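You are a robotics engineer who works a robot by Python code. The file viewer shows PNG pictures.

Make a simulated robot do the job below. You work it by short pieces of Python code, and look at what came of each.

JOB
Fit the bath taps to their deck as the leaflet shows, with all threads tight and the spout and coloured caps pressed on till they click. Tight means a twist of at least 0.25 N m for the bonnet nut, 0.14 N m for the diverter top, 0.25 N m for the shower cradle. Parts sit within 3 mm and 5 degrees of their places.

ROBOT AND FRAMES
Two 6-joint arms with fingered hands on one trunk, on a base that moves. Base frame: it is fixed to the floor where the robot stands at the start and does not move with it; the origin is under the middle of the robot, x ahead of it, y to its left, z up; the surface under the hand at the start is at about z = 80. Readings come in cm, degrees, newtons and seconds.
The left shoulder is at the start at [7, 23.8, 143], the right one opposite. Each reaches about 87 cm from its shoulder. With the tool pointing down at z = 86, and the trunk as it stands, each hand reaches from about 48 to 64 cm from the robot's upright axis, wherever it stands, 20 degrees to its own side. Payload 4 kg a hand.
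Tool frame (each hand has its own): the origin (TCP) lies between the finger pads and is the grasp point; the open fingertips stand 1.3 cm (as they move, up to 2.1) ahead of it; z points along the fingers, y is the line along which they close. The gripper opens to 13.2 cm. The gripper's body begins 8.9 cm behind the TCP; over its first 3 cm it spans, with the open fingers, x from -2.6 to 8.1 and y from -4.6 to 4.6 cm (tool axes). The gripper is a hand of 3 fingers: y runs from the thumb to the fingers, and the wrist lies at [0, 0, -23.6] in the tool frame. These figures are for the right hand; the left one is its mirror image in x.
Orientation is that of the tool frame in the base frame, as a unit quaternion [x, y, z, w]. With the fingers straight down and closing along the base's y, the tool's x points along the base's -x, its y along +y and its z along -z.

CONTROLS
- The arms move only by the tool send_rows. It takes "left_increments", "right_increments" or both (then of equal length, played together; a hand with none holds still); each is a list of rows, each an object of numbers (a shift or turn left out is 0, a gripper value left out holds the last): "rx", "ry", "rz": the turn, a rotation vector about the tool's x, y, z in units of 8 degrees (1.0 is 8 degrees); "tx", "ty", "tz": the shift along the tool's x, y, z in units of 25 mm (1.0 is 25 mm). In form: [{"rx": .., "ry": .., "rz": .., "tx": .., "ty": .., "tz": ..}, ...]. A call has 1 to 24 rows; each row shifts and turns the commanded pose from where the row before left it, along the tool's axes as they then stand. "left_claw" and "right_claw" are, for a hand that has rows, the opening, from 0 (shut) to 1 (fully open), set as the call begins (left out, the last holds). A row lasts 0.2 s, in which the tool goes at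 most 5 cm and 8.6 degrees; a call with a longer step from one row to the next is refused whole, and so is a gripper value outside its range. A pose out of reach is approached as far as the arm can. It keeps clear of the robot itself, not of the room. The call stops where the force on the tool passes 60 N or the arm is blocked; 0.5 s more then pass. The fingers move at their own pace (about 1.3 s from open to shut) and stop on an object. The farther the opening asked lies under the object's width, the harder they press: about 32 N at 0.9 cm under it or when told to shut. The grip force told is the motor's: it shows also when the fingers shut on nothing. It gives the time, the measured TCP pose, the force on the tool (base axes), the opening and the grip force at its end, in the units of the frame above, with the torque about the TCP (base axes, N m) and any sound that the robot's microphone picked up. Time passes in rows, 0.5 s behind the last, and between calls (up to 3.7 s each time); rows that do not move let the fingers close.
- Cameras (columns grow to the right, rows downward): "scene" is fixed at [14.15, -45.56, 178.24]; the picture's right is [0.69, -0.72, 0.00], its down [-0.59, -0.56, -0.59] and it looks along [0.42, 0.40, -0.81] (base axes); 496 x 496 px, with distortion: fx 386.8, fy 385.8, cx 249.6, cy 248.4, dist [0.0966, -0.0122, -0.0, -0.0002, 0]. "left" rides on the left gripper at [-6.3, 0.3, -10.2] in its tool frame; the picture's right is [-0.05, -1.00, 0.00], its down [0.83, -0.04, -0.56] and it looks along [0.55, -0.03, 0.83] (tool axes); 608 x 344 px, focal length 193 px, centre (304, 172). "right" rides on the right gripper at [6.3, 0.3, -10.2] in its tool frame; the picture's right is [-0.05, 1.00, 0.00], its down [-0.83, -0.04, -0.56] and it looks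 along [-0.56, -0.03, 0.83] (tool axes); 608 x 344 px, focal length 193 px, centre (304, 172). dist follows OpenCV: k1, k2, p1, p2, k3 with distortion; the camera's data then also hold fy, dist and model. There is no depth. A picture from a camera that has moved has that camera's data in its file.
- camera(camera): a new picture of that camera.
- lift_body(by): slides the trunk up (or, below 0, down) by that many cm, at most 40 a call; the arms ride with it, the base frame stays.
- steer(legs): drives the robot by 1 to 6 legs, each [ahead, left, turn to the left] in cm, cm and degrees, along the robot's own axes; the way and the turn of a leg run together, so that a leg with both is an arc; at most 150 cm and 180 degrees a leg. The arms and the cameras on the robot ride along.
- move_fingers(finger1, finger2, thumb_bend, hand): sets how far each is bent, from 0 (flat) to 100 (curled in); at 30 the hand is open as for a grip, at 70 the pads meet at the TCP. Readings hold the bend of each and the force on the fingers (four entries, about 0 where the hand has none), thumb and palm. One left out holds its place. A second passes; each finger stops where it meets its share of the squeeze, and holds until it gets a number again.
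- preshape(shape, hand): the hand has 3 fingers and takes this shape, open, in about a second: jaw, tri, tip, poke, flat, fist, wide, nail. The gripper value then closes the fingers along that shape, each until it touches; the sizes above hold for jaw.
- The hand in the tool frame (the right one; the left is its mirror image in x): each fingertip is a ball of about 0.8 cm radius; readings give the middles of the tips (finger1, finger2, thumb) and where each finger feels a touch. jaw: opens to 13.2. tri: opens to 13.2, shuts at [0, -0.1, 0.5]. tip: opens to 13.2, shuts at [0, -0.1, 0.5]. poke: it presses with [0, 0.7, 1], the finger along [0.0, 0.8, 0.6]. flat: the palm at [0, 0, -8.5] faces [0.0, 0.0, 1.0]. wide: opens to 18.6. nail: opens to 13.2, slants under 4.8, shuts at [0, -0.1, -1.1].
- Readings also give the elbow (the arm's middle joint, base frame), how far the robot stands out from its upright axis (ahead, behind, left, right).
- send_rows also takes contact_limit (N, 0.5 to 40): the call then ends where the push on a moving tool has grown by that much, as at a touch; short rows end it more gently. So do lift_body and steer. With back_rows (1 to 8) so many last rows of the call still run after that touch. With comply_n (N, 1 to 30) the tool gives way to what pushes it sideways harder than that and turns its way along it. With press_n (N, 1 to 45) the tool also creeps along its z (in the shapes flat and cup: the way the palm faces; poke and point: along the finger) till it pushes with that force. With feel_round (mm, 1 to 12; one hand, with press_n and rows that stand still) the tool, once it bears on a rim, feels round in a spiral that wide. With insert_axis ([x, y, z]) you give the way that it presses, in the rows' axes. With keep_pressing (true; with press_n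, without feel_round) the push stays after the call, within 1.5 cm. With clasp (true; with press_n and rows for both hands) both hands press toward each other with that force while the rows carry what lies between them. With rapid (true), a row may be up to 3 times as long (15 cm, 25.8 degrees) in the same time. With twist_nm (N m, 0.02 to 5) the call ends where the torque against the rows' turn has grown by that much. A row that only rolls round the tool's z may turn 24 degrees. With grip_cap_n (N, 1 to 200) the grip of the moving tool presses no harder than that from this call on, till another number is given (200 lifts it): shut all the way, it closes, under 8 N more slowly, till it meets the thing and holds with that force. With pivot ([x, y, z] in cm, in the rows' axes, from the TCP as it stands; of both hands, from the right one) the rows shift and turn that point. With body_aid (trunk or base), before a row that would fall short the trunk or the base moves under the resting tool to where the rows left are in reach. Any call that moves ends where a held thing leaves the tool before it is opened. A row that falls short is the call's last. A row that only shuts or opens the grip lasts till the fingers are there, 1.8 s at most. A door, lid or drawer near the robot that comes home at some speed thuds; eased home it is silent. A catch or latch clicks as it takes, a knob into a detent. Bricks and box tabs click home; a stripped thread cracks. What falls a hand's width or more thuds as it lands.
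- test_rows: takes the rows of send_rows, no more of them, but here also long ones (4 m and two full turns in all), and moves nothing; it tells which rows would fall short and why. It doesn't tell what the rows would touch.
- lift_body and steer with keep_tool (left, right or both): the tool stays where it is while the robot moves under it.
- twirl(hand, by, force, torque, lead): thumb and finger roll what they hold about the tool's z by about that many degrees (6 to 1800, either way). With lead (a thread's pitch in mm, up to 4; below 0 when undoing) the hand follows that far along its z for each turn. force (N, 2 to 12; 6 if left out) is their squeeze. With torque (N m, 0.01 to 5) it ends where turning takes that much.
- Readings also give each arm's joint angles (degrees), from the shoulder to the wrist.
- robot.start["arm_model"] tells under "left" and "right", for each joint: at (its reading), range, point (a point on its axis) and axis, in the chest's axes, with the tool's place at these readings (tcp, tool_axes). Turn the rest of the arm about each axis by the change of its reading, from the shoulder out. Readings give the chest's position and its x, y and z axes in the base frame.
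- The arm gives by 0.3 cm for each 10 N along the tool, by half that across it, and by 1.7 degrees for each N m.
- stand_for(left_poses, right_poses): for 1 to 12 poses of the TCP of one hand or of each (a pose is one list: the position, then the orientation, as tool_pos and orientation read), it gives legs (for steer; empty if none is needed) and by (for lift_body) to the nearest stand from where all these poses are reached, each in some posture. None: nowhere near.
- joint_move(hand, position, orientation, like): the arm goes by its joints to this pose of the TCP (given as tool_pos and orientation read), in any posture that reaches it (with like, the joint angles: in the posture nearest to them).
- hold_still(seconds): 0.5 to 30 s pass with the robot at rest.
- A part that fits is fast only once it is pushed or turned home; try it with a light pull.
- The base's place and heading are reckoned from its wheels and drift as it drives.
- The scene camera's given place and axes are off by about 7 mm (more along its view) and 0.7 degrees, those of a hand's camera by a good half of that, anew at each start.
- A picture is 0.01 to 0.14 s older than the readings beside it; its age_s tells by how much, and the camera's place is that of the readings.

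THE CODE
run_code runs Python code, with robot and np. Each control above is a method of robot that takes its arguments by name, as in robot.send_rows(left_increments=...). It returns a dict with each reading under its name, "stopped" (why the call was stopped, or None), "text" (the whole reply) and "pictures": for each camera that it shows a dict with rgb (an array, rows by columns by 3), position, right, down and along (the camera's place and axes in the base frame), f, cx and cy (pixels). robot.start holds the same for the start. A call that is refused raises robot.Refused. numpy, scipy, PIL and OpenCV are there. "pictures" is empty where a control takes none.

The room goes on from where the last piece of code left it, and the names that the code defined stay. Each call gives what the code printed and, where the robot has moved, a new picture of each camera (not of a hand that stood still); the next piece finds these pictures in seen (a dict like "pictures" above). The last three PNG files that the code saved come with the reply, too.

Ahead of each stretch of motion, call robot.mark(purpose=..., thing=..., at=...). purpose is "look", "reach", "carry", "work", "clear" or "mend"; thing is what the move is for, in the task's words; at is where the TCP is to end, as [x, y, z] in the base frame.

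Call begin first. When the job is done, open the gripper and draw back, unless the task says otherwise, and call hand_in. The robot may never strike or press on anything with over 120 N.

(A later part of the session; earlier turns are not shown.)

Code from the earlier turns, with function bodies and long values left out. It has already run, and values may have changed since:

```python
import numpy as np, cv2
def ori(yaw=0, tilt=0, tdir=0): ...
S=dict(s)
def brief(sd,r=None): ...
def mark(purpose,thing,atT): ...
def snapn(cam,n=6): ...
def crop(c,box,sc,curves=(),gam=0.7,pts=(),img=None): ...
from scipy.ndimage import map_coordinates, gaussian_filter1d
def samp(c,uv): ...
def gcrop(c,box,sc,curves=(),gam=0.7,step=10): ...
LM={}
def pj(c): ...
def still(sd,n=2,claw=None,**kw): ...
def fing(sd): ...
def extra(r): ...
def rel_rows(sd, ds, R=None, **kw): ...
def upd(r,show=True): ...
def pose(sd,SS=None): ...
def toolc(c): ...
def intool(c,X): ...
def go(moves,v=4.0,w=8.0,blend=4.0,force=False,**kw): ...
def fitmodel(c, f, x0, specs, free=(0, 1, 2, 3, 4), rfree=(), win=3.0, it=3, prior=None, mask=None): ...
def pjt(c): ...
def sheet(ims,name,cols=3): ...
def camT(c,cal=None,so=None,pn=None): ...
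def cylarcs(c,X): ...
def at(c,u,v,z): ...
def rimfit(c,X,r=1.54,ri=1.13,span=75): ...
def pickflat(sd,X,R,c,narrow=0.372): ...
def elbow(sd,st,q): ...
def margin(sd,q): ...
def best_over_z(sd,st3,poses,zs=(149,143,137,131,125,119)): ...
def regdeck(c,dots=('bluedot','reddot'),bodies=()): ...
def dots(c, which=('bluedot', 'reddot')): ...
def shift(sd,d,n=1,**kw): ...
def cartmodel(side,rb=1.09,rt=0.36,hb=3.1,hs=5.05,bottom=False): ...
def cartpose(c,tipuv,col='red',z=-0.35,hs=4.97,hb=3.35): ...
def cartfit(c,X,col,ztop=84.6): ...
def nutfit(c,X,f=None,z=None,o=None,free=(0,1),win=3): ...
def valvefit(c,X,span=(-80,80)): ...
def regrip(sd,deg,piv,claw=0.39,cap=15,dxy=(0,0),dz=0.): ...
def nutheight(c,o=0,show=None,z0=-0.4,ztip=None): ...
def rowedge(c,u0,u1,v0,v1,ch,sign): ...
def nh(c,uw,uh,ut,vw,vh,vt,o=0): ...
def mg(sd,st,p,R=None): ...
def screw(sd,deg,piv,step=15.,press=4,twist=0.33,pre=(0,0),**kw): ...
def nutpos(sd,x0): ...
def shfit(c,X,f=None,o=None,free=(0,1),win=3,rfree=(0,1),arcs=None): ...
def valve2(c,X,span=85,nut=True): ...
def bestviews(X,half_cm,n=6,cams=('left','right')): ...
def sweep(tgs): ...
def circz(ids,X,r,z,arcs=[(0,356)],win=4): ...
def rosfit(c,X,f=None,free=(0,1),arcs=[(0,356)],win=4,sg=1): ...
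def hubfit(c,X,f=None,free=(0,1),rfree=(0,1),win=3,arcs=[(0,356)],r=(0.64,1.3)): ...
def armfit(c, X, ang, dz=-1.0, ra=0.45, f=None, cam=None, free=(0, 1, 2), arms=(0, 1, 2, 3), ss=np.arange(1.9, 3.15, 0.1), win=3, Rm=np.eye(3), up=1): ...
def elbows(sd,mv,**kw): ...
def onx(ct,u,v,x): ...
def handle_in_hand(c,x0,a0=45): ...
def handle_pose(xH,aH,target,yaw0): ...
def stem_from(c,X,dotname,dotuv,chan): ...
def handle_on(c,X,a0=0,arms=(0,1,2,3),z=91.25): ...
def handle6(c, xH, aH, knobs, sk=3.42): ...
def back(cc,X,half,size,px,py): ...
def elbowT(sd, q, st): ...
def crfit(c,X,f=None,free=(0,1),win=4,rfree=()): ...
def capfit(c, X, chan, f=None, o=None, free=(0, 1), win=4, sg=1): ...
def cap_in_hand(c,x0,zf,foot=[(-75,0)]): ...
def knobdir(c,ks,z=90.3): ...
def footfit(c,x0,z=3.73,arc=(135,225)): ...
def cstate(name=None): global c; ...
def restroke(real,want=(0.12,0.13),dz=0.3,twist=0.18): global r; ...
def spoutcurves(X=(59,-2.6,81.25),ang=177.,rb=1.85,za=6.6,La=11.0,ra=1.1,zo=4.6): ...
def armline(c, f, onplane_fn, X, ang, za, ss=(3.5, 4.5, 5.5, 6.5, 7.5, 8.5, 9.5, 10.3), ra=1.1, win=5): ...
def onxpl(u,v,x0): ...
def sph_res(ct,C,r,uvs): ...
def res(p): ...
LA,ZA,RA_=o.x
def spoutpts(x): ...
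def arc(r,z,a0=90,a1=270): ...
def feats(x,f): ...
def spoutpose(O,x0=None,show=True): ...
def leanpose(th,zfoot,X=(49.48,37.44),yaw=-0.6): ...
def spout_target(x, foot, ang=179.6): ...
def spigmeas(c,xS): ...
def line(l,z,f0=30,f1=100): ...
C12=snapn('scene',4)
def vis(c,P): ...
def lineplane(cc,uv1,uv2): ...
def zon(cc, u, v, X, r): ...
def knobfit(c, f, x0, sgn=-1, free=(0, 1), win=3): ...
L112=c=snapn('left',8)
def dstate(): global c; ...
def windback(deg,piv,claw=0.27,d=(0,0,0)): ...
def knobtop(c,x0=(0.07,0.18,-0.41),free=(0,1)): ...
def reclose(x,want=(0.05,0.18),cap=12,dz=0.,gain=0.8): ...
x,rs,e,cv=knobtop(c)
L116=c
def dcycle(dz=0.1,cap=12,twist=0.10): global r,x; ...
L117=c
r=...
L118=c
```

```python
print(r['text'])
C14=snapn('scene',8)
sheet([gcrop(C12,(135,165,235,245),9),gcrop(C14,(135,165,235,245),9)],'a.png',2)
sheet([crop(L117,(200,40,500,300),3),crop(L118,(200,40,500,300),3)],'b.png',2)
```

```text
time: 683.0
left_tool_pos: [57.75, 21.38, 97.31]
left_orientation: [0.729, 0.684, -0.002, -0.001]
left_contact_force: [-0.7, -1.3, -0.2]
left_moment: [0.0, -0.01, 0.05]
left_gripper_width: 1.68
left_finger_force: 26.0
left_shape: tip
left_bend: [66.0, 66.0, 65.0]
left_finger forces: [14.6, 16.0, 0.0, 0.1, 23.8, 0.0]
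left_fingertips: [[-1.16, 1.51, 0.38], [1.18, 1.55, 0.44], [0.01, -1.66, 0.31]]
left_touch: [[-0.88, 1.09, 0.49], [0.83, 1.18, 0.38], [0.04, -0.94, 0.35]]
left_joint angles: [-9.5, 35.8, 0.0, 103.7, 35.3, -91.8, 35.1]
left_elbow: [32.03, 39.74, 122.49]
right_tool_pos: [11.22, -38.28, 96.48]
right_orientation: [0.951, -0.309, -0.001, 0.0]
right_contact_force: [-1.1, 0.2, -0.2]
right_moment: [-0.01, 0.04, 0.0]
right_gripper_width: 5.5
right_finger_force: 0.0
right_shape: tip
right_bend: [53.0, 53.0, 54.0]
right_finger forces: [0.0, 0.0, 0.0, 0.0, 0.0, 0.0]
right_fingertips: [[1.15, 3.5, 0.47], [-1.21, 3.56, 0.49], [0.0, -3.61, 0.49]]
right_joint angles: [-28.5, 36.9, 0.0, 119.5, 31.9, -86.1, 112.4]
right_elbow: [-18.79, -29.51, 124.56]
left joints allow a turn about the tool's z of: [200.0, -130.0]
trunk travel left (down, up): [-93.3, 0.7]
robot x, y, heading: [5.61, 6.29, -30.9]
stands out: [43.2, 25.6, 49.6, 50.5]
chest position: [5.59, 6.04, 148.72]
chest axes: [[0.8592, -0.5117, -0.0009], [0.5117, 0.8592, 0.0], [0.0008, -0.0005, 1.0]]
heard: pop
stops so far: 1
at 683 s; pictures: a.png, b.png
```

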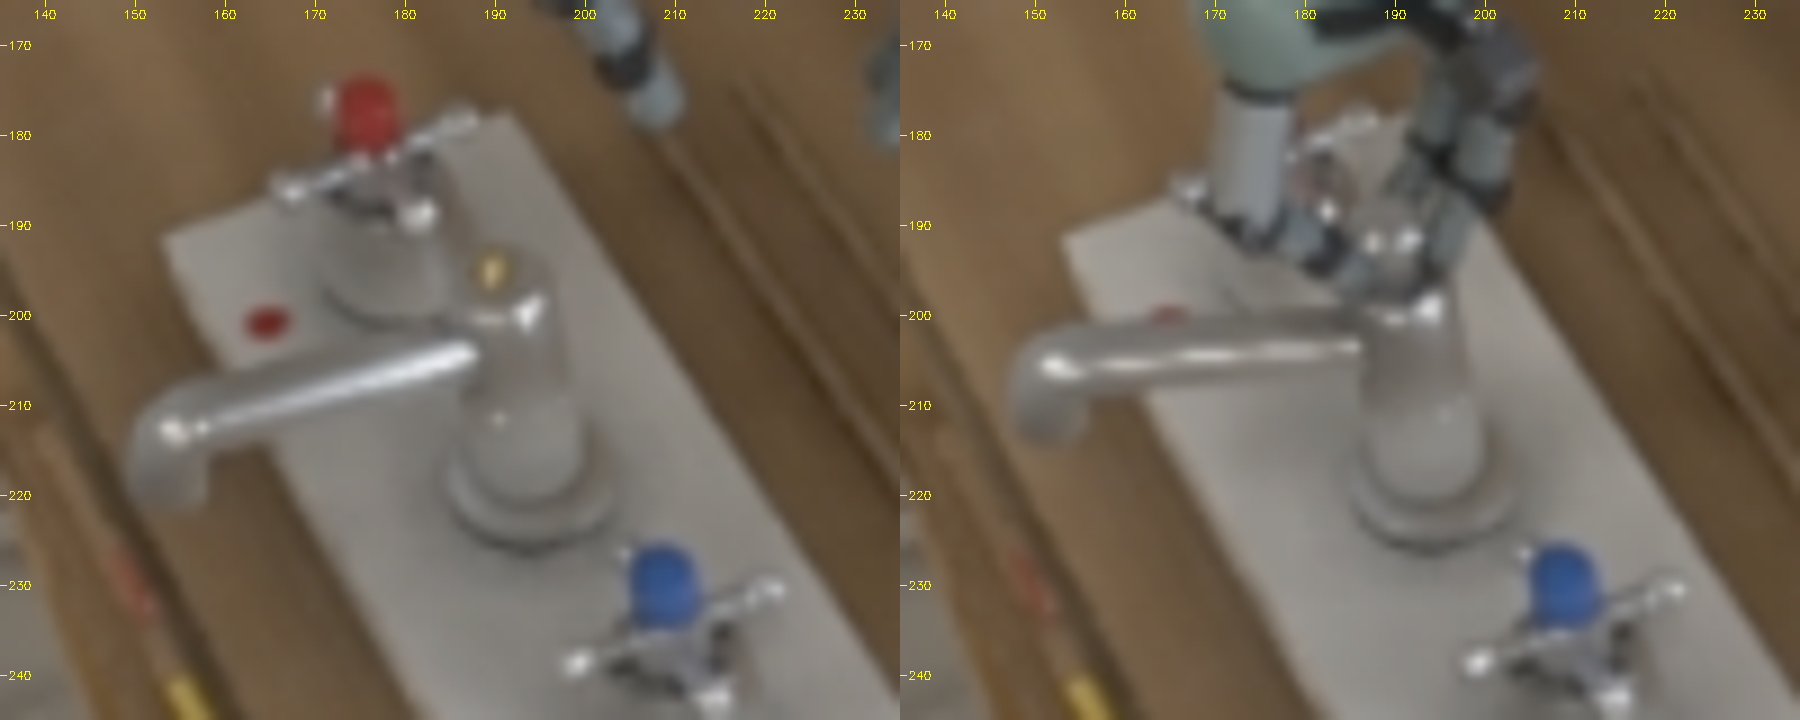

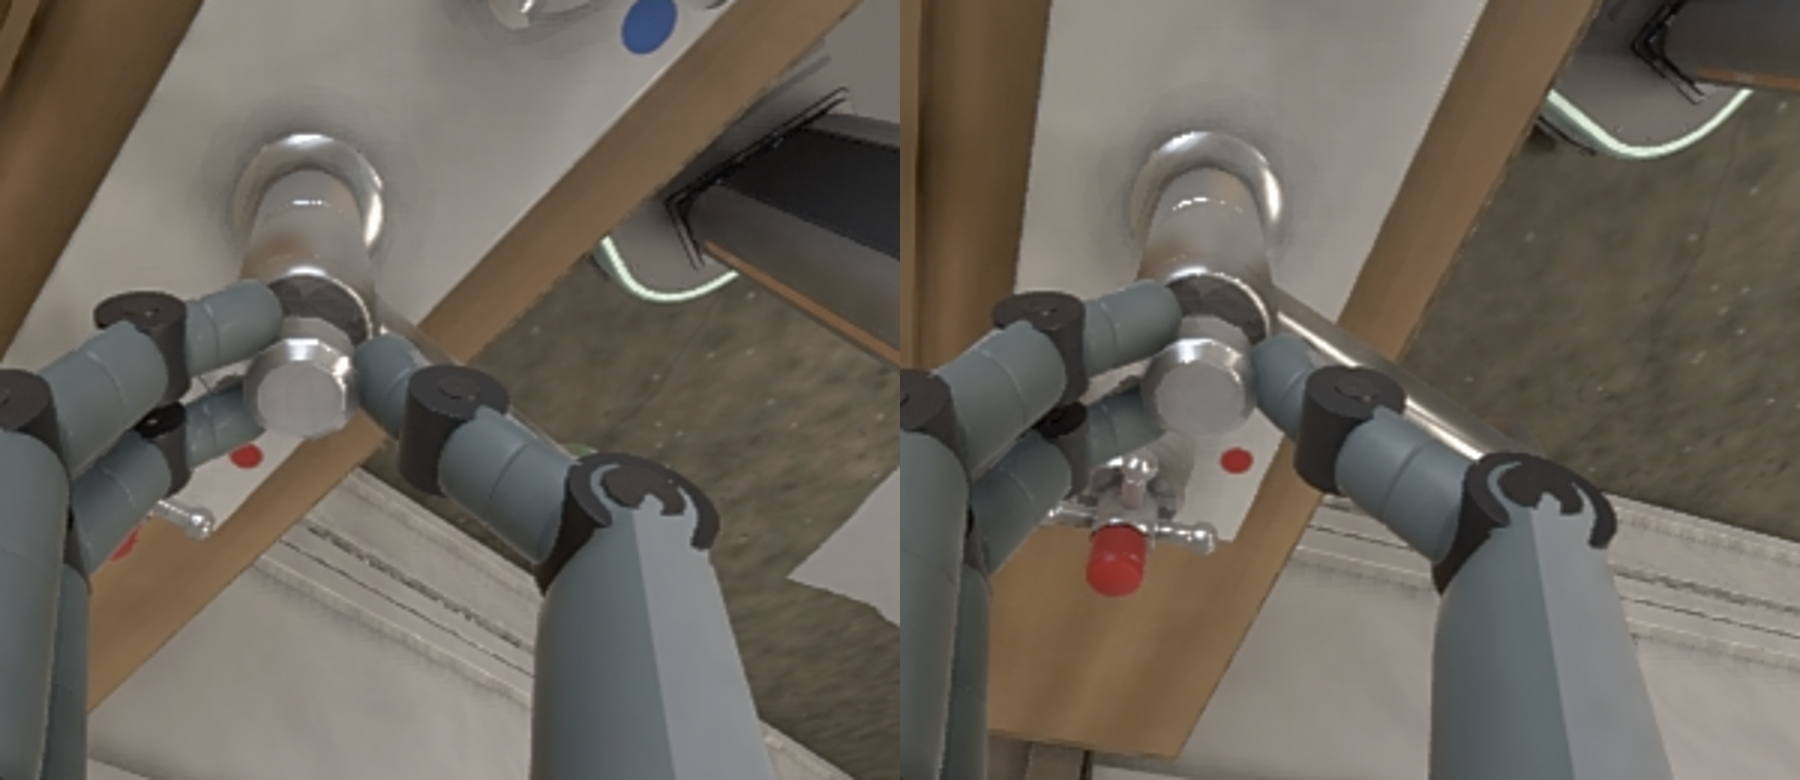

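```python
def endfrom(cc,u,v,z): return at(cc,u,v,z)
ax0=at(C12,190,195,95.9)
for cc,uv in ((C12,(154.3,212.8)),(C14,(152.3,205.6))):
    P=at(cc,*uv,85.87+7.55+1.0); d=P-ax0; print('scene',np.degrees(np.arctan2(d[1],d[0]))%360,np.hypot(d[0],d[1]))
def armedge(cc,X,ang0,side,ss=np.arange(3.,9.1,0.5),win=4):
    # direction of the arm from one side of its outline; X: the spout's axis
    ct=camT(cc); f=pj(cc)
    def pts(ang):
        d=np.array([np.cos(np.radians(ang)),np.sin(np.radians(ang)),0]); A=np.array([X[0],X[1],85.87+ZA0]); Bp=A+d*LA+[0,0,ZA-ZA0]; t=(Bp-A)/np.linalg.norm(Bp-A)
        w=A-ct['position']; w=w-(w@t)*t; D=np.linalg.norm(w); w/=D; n=np.cross(t,w)*side; k=1.22/D
        return A+ss[:,None]*t+1.22*(n*np.sqrt(1-k*k)-w*k)
    ang=ang0
    for it in range(4):
        uv=f(pts(ang)); dn_=f(pts(ang+0.1))-uv; tg=uv[-1]-uv[0]; nn=np.array([tg[1],-tg[0]])/np.linalg.norm(tg); ds=np.linspace(-win,win,81)
        I=samp(cc,uv[:,None]+ds[None,:,None]*nn); G=np.linalg.norm(gaussian_filter1d(I,4,axis=1,order=1,mode='nearest'),axis=2); o=ds[G.sum(0).argmax()] if it==0 else None
        e=ds[G.argmax(1)]; ang+=np.median(e/(dn_@nn))*0.1; win=max(win*0.6,1.5)
    return ang,f(pts(ang))
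ZA0=6.55
ims=[]
def deckdir(cc):
    out={}
    for n in ('bluedot','reddot'):
        uv=pj(cc)(LM[n]+[-.3,.45,0])[0]; out[n]=uv
    return out
for cc,X,a0,sides in ((L116,(49.18,37.76),180,(1,-1)),(L118,(49.25,38.15),168,(1,-1))):
    cur=[]
    for sd_ in sides:
        ang,uv=armedge(cc,X,a0,sd_); print(cc['id'],sd_,round(ang,1)); cur.append(uv)
    ims.append(gcrop(cc,(140,80,440,230),3.1,cur,step=20))
sheet(ims,'a.png',2)
```

```text
scene 180.34835075029906 11.319747532317077
scene 165.56533178009573 11.166680153571361
210 1 180.3
210 -1 181.4
215 1 165.9
215 -1 168.3
at 683 s; pictures: a.png
```

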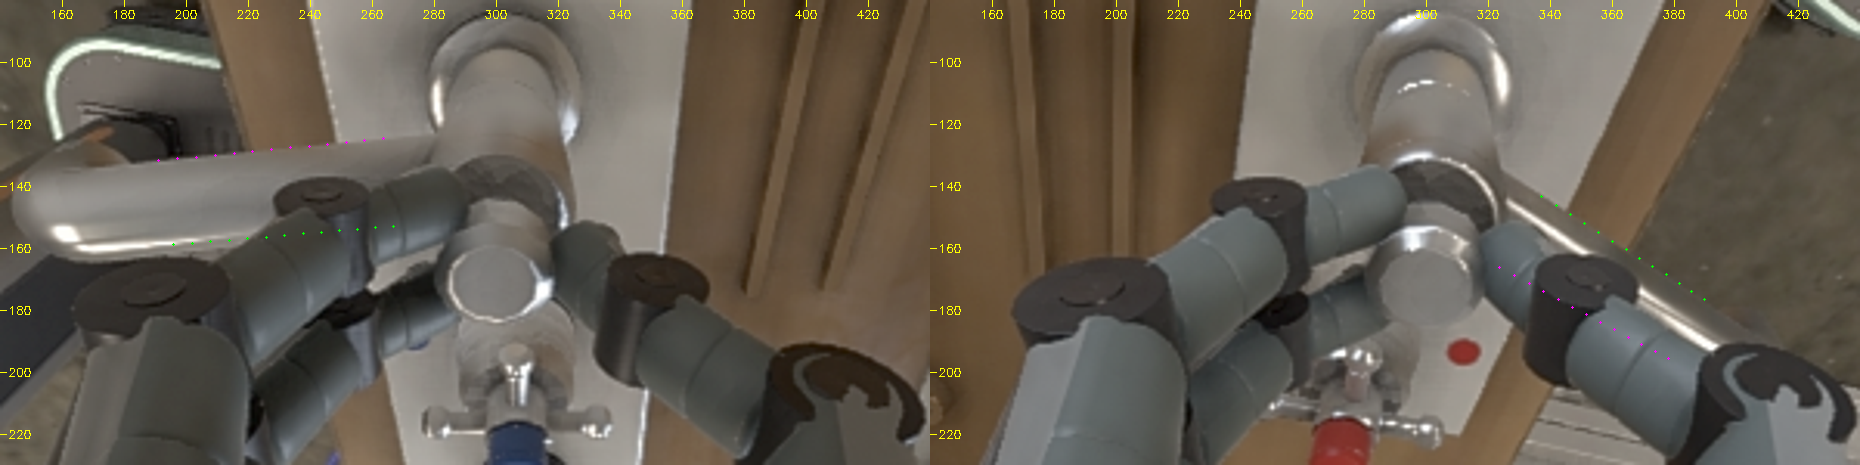

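```python
mark('mend','spout',pose('left')[0])
r=upd(robot.send_rows(left_increments=[dict(rz=-2.0/8)]*8,pivot=[0.10,0.2,0.],twist_nm=0.15)); brief('left',r); extra(r); fing('left')
C15=snapn('scene',8); im=dstate(); L119=c
sheet([gcrop(C12,(135,165,235,245),9),gcrop(C15,(135,165,235,245),9)],'a.png',2)
sheet([gcrop(L117,(260,85,360,195),8),gcrop(L119,(260,85,360,195),8)],'b.png',2)
```

```text
t=685.0 left T [49.03 37.71 97.33] yaw -60.3 tilt 0.3 F [-1.61 -0.21 -0.1 ] M [-0.06 -0.05 -0.02] w 1.68 g 26.2 q [-9.5, 35.7, 0.0, 103.9, 35.1, -91.8, 50.4] stop: None
  > left_touch: [[-0.78, 1.11, 0.59], [0.77, 1.26, 0.42], [0.05, -1.02, 0.41]]
  tips [[-1.23, 1.38, 0.46], [1.18, 1.55, 0.44], [0.01, -1.66, 0.31]] ff [14.8, 15.3, 0.0, 0.0, 23.6, 0.0] bend [66.0, 66.0, 65.0]
tool [49.02 37.76 97.56]
spout top [49.19 38.   95.15] 0.12 in tool [0.12 0.26 2.41]
knob [ 0.15  0.22 -0.41] 0.4
at 685 s; pictures: scene, left, a.png, b.png
```

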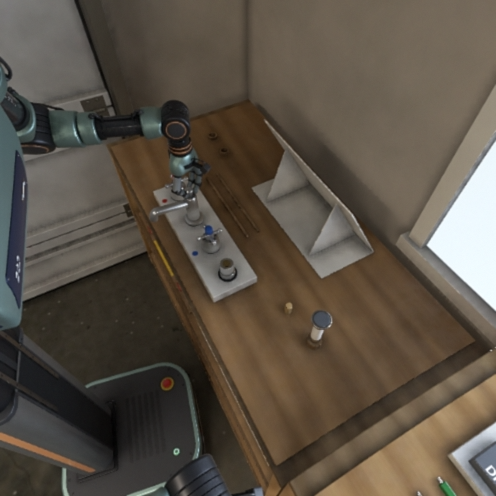

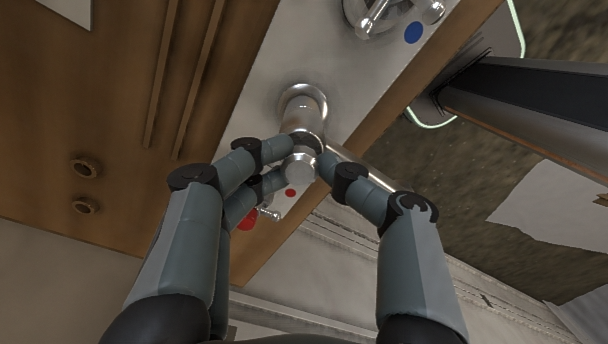

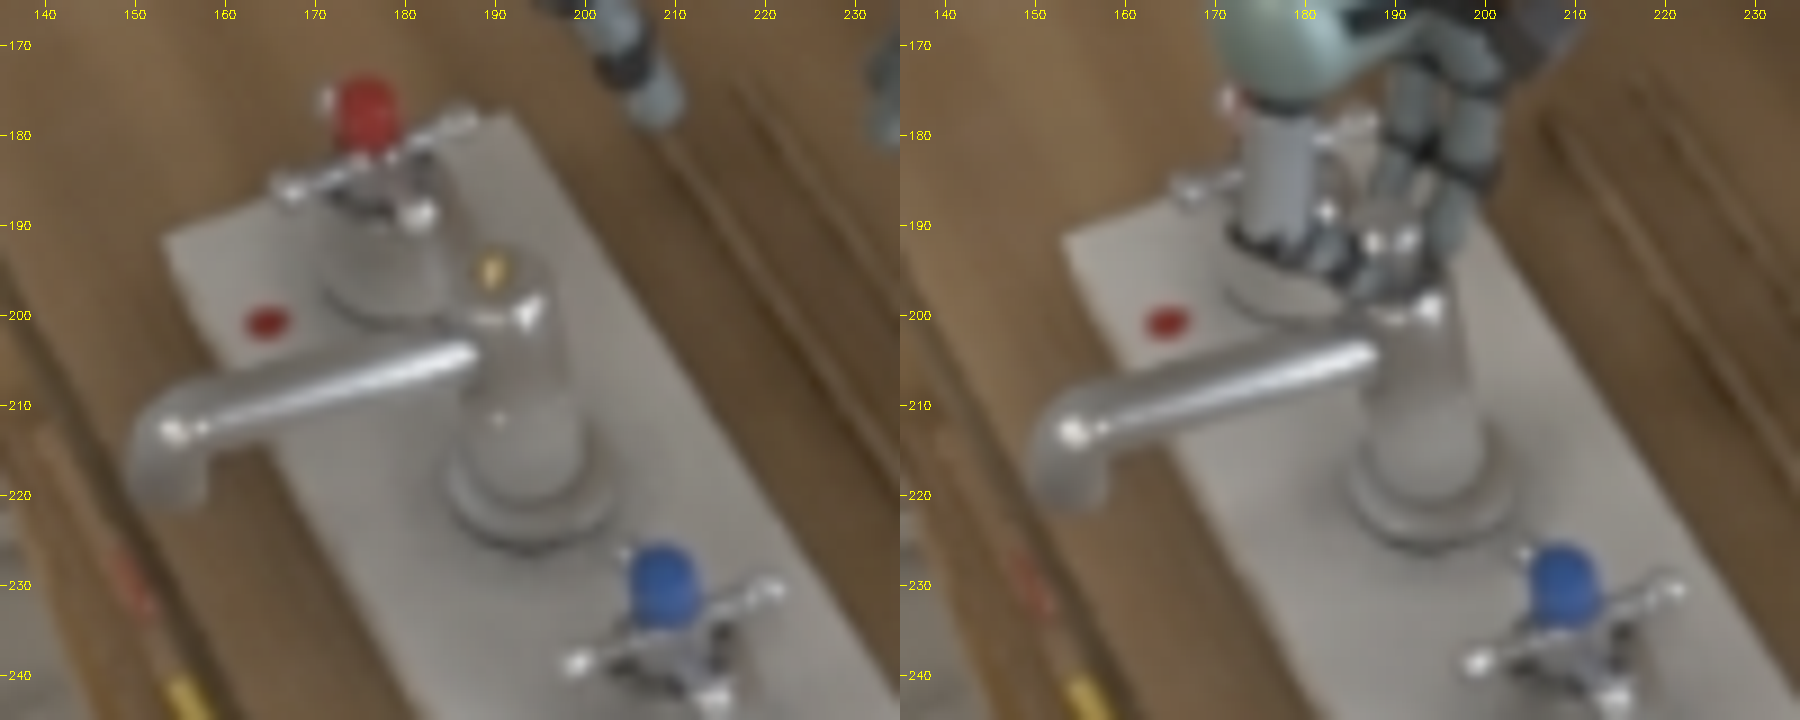

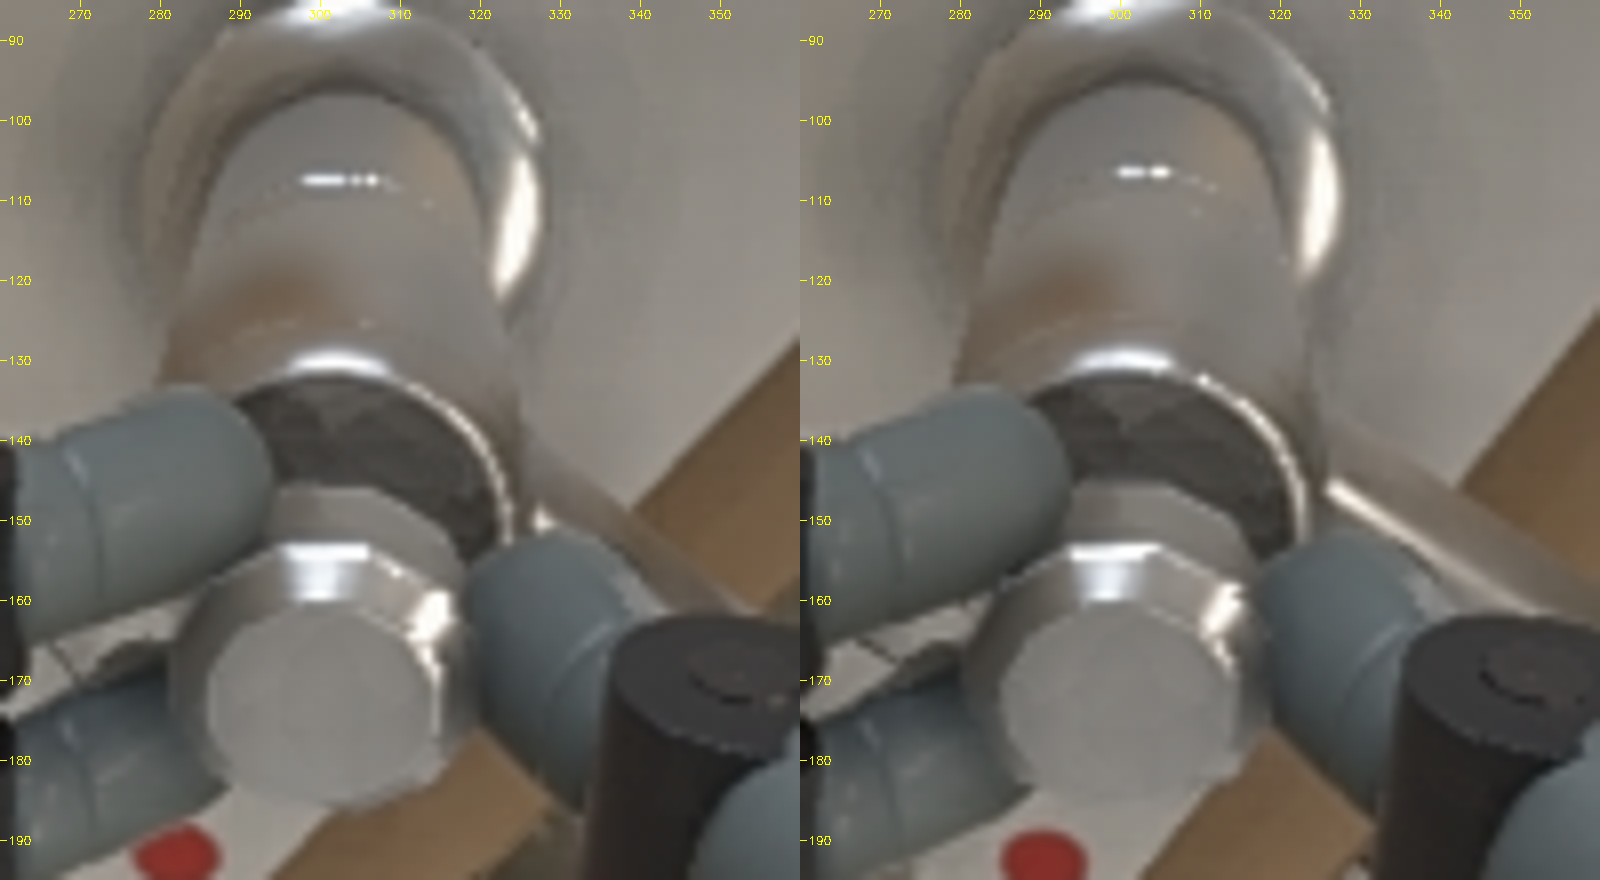

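```python
r=rel_rows('left',[[0,0,0]]+[[0,0,-0.15]]*6,left_claw=0.0,grip_cap_n=32,contact_limit=24); fing('left')
im=dstate(); L120=c
sheet([gcrop(L119,(260,85,360,195),8),gcrop(L120,(260,85,360,195),8)],'b.png',2)
```

```text
t=686.6 left T [49.17 37.7  97.42] yaw -60.6 tilt 0.7 F [-2.59  0.21 17.2 ] M [ 0.04 -0.03 -0.01] w 1.75 g 31.5 q [-9.2, 35.1, 0.0, 103.3, 34.2, -91.4, 49.8] stop: None
  > left_touch: [[-0.76, 1.13, 0.45], [0.79, 1.2, 0.33], [0.03, -1.0, 0.22]]
  tips [[-1.23, 1.38, 0.46], [1.23, 1.49, 0.35], [-0.03, -1.48, 0.28]] ff [19.6, 21.1, 0.0, 0.0, 34.5, 0.0] bend [67.0, 66.0, 65.0]
tool [48.95 37.62 97.49]
spout top [49.11 37.91 95.15] 0.09 in tool [0.17 0.26 2.35]
knob [ 0.23  0.29 -0.41] 0.31
at 687 s; pictures: scene, b.png
```

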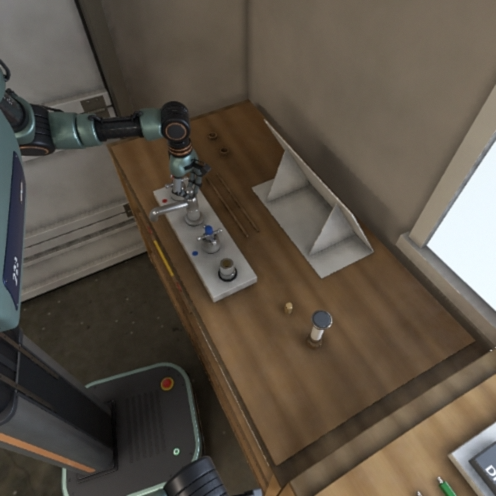

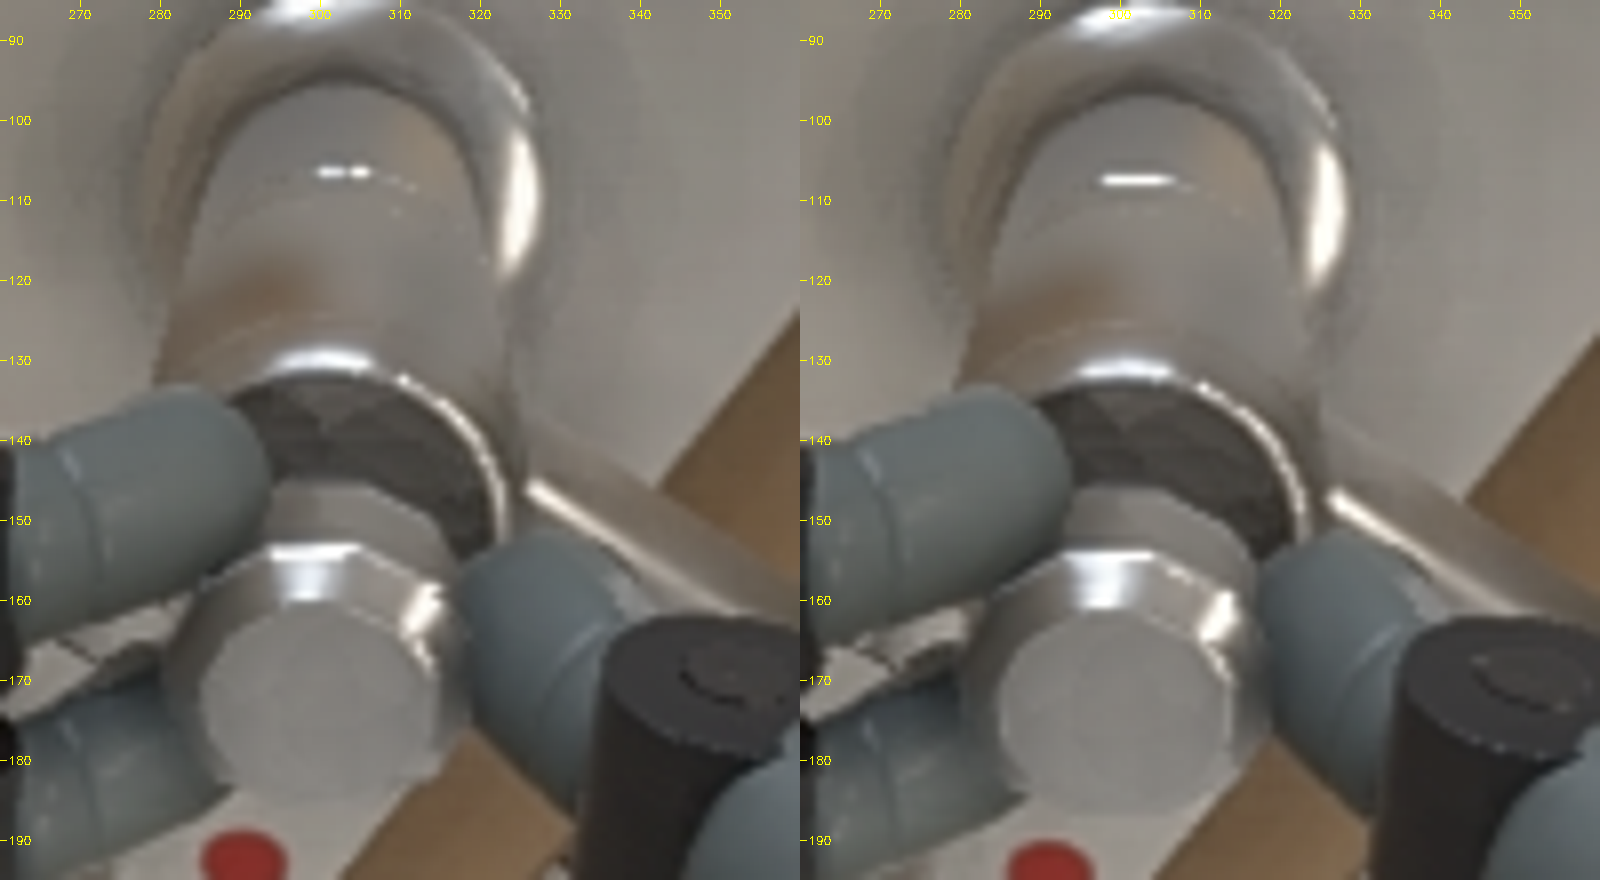

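```python
r=rel_rows('left',[[0,0,-0.12]]*3,contact_limit=12); fing('left')
```

```text
t=687.4 left T [49.18 37.68 97.37] yaw -60.7 tilt 0.8 F [-3.78  1.61 23.6 ] M [ 0.03 -0.02  0.02] w 1.75 g 31.8 q [-9.2, 34.9, 0.0, 103.1, 34.0, -91.3, 49.7] stop: None
  > left_touch: [[-0.82, 1.09, 0.4], [0.74, 1.18, 0.46], [0.06, -0.99, 0.27]]
  tips [[-1.23, 1.38, 0.46], [1.23, 1.49, 0.35], [-0.03, -1.48, 0.28]] ff [20.3, 22.6, 0.1, 0.0, 36.5, 0.0] bend [67.0, 66.0, 65.0]
at 687 s; pictures: scene
```

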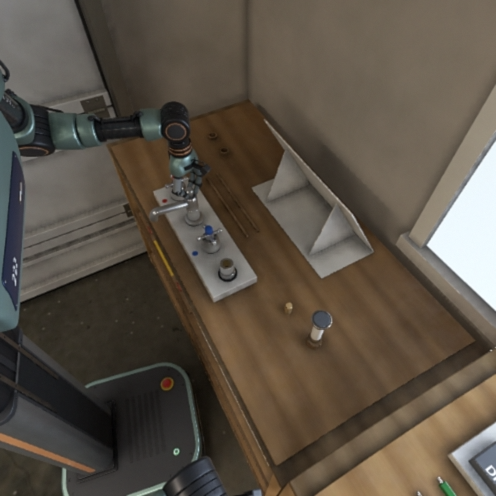

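```python
r=rel_rows('left',[[0,0,0.42]]*3)
z0=pose('left')[0][2]
r=rel_rows('left',[[0,0,0.2]]*6,contact_limit=10); print('rose',pose('left')[0][2]-z0); fing('left')
im=dstate(); L121=c; C16=snapn('scene',8)
sheet([gcrop(L119,(260,70,360,195),7),gcrop(L121,(260,70,360,195),7),gcrop(C16,(135,165,235,245),7)],'b.png',3)
```

```text
t=688.3 left T [49.09 37.65 97.41] yaw -60.4 tilt 0.1 F [-2.54 -1.88  0.8 ] M [ 0.03 -0.01 -0.03] w 1.72 g 31.9 q [-9.5, 35.7, 0.0, 103.8, 35.0, -91.8, 50.4] stop: None
  > left_touch: [[-0.83, 1.08, 0.37], [0.76, 1.21, 0.38], [0.05, -0.96, 0.31]]
t=690.4 left T [49.13 37.63 98.63] yaw -60.4 tilt 0.1 F [-1.67  0.3  -4.2 ] M [ 0.   -0.04  0.01] w 1.71 g 32.9 q [-9.5, 37.1, 0.0, 105.6, 36.4, -92.9, 51.7] stop: None
  > left_touch: [[-0.79, 1.1, 0.51], [0.77, 1.22, 0.61], [-0.03, -1.05, 0.24]]
rose 1.2199999999999989
  tips [[-1.14, 1.5, 0.45], [1.21, 1.63, 0.49], [-0.03, -1.48, 0.28]] ff [19.0, 19.5, 0.1, 0.0, 30.1, 0.0] bend [66.0, 66.0, 65.0]
tool [49.05 37.8  98.55]
spout top [49.18 38.28 95.15] 0.37 in tool [0.35 0.34 3.4 ]
knob [ 0.18  0.3  -0.41] 0.42
at 690 s; pictures: scene, right, left, b.png
```

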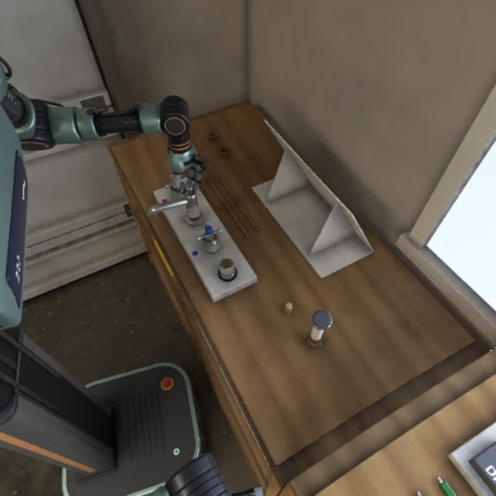

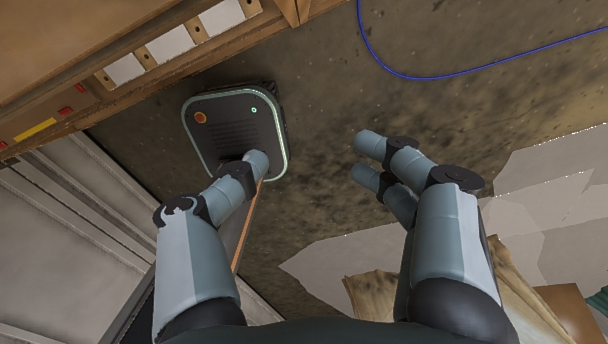

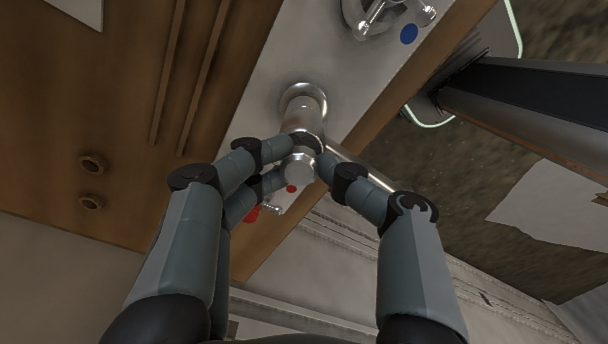

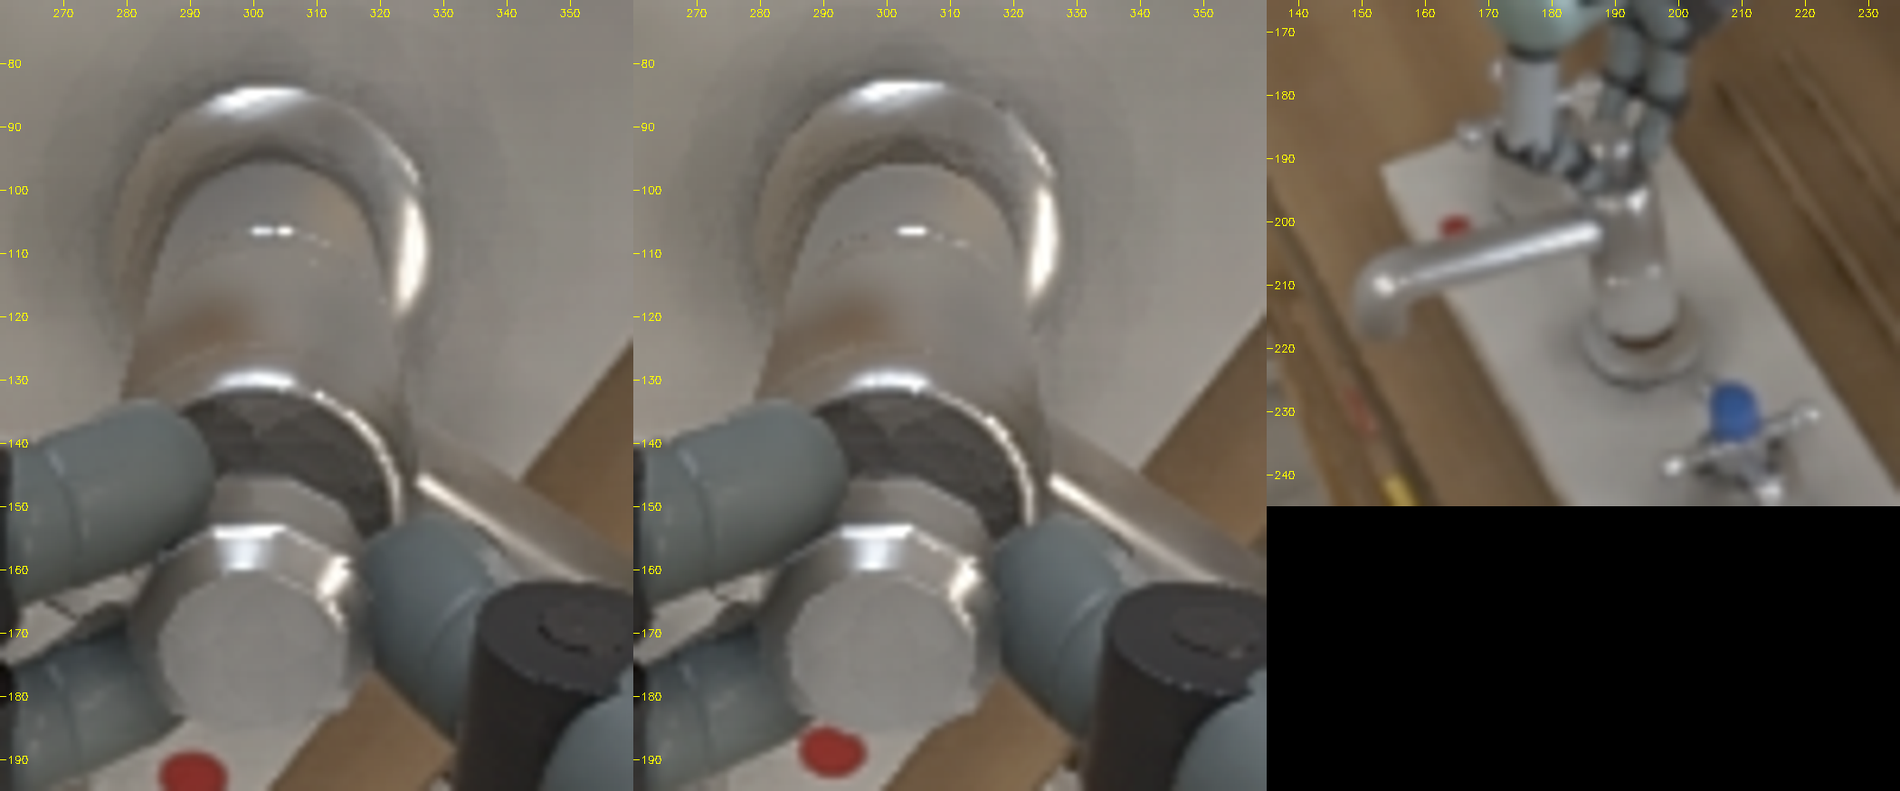

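```python
r=rel_rows('left',[[0,0,-0.25]]*3+[[0,0,-0.15]]*9,contact_limit=26); fing('left')
im=dstate(); L122=c; C17=snapn('scene',8)
sheet([gcrop(L119,(260,70,360,195),7),gcrop(L122,(260,70,360,195),7),gcrop(C17,(135,165,235,245),7)],'b.png',3)
```

```text
t=693.0 left T [49.14 37.5  97.36] yaw -60.6 tilt 0.5 F [-2.68  1.44 15.2 ] M [ 0.07 -0.04  0.  ] w 1.74 g 31.9 q [-9.1, 34.9, 0.0, 103.4, 34.0, -91.7, 49.9] stop: None
  > left_touch: [[-0.77, 1.14, 0.45], [0.82, 1.21, 0.47], [0.02, -0.99, 0.31]]
  tips [[-1.2, 1.37, 0.44], [1.23, 1.56, 0.38], [-0.03, -1.48, 0.28]] ff [19.8, 21.6, 0.0, 0.0, 33.4, 0.0] bend [67.0, 66.0, 65.0]
tool [49.03 37.68 97.29]
spout top [49.25 37.9  95.15] 0.12 in tool [0.09 0.28 2.14]
knob [ 0.22  0.28 -0.41] 0.42
at 693 s; pictures: scene, left, b.png
```

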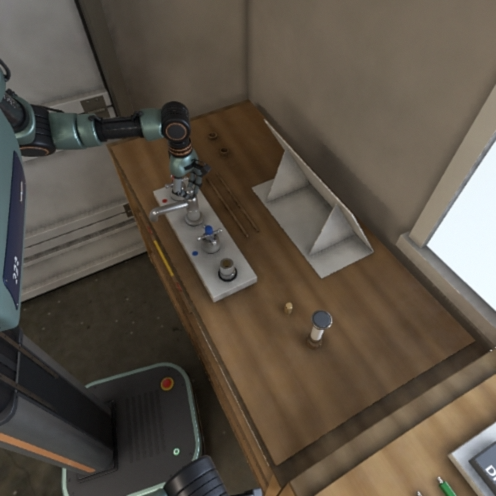

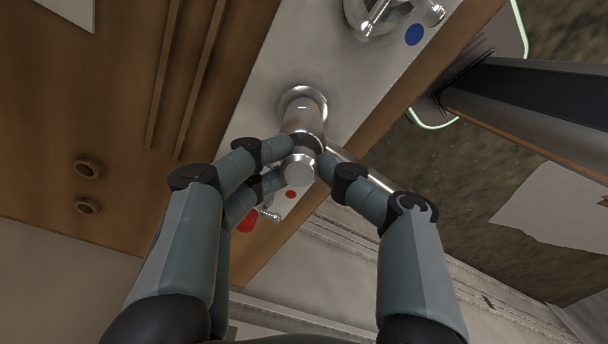

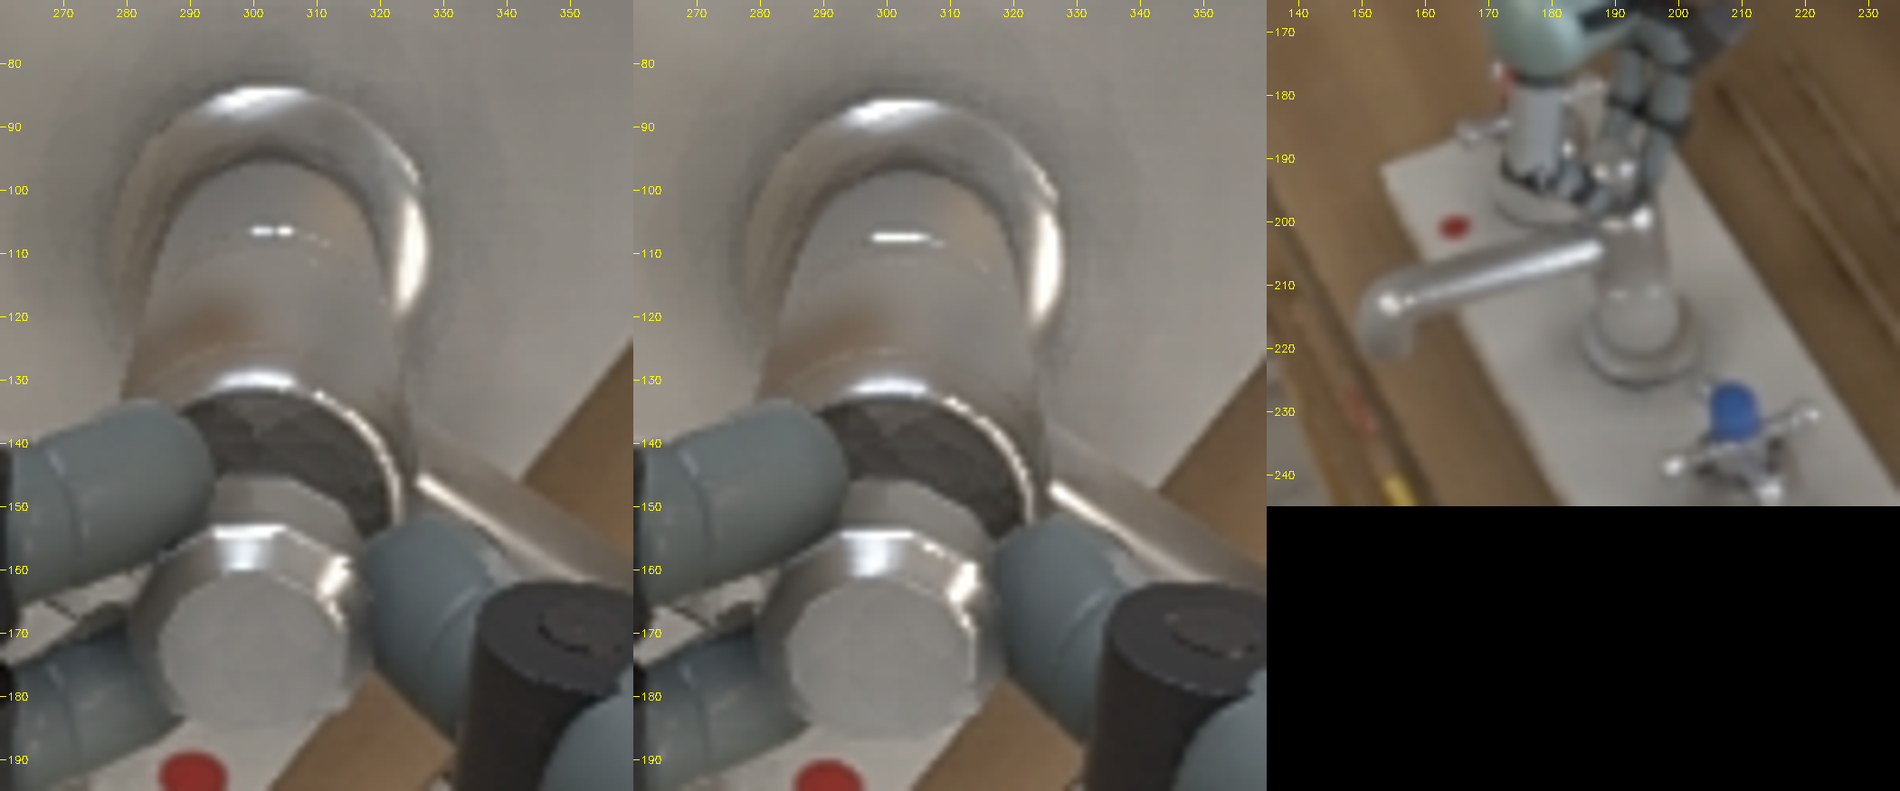

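```python
r=rel_rows('left',[[0,0,-0.12]]*4,contact_limit=14); fing('left')
```

```text
t=694.1 left T [49.13 37.53 97.26] yaw -60.6 tilt 0.7 F [-5.51  2.42 26.4 ] M [ 0.05 -0.04  0.03] w 1.75 g 31.6 q [-8.9, 34.6, 0.0, 102.9, 33.7, -91.4, 49.5] stop: None
  > left_touch: [[-0.8, 1.12, 0.41], [0.79, 1.19, 0.41], [0.02, -0.99, 0.36]]
  tips [[-1.2, 1.37, 0.44], [1.19, 1.52, 0.39], [-0.03, -1.48, 0.28]] ff [20.5, 23.8, 0.0, 0.0, 37.4, 0.0] bend [67.0, 66.0, 65.0]
at 694 s; pictures: scene
```

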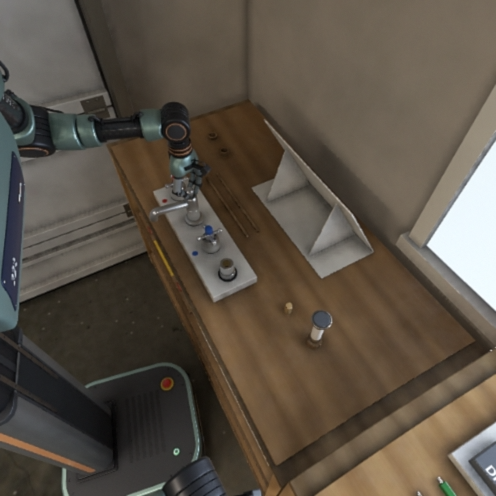

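```python
r=rel_rows('left',[[0.04,-0.02,0.44]]*3)
p,R=pose('left'); ax=np.array([49.2,37.9]); Rg=ori(0.)
tg=np.array([*ax,97.5])-Rg@np.array([0.1,0.15,0])
mark('mend','spout',[*ax,93.7])
r=still('left',1,claw=0.42,grip_cap_n=200)
r=go({'left':[(tg,Rg)]},v=2,w=8.4)
L123=c=snapn('left',8); C18=snapn('scene',8); p,R=toolc(c); print(p)
a=cylarcs(c,[*ax,95.15])+180
xt,rs,e,cvt=fitmodel(c,pj(c),[*ax,95.15,0,0],[(1.6,0,[(a-100,a+100)],0)],free=(0,1),win=3); print('spout top',xt[:3],round(e,2),'in tool',intool(c,xt[:3]))
sheet([gcrop(c,(250,70,360,260),5,[cvt[0]]),gcrop(C18,(135,165,235,245),9)],'a.png',2)
```

```text
t=694.9 left T [49.13 37.6  97.3 ] yaw -60.5 tilt 0.2 F [-4.5  -0.72 -0.7 ] M [ 0.01 -0.03 -0.02] w 1.75 g 32.2 q [-9.0, 35.1, 0.0, 103.5, 34.5, -92.2, 50.1] stop: None
  > left_touch: [[-0.87, 1.05, 0.43], [0.77, 1.17, 0.35], [0.03, -1.02, 0.34]]
t=697.4 left T [49.19 37.54 97.41] yaw -60.5 tilt 0.1 F [ 0.09 -0.6  -0.2 ] M [-0.03 -0.01  0.01] w 5.57 g 0.0 q [-9.1, 35.2, 0.0, 103.7, 34.6, -92.1, 50.2] stop: None
t=699.4 left T [49.41 37.78 97.5 ] yaw 0.3 tilt 0.2 F [ 0.   0.  -1.2] M [ 0.02 -0.02 -0.03] w 5.53 g 0.1 q [-8.7, 35.7, 0.0, 103.0, 35.4, -92.0, 110.7] stop: None
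[49.41 37.92 97.49]
spout top [49.41 38.05 95.15] 0.51 in tool [-0.01  0.13  2.34]
at 699 s; pictures: scene, right, left, a.png
```

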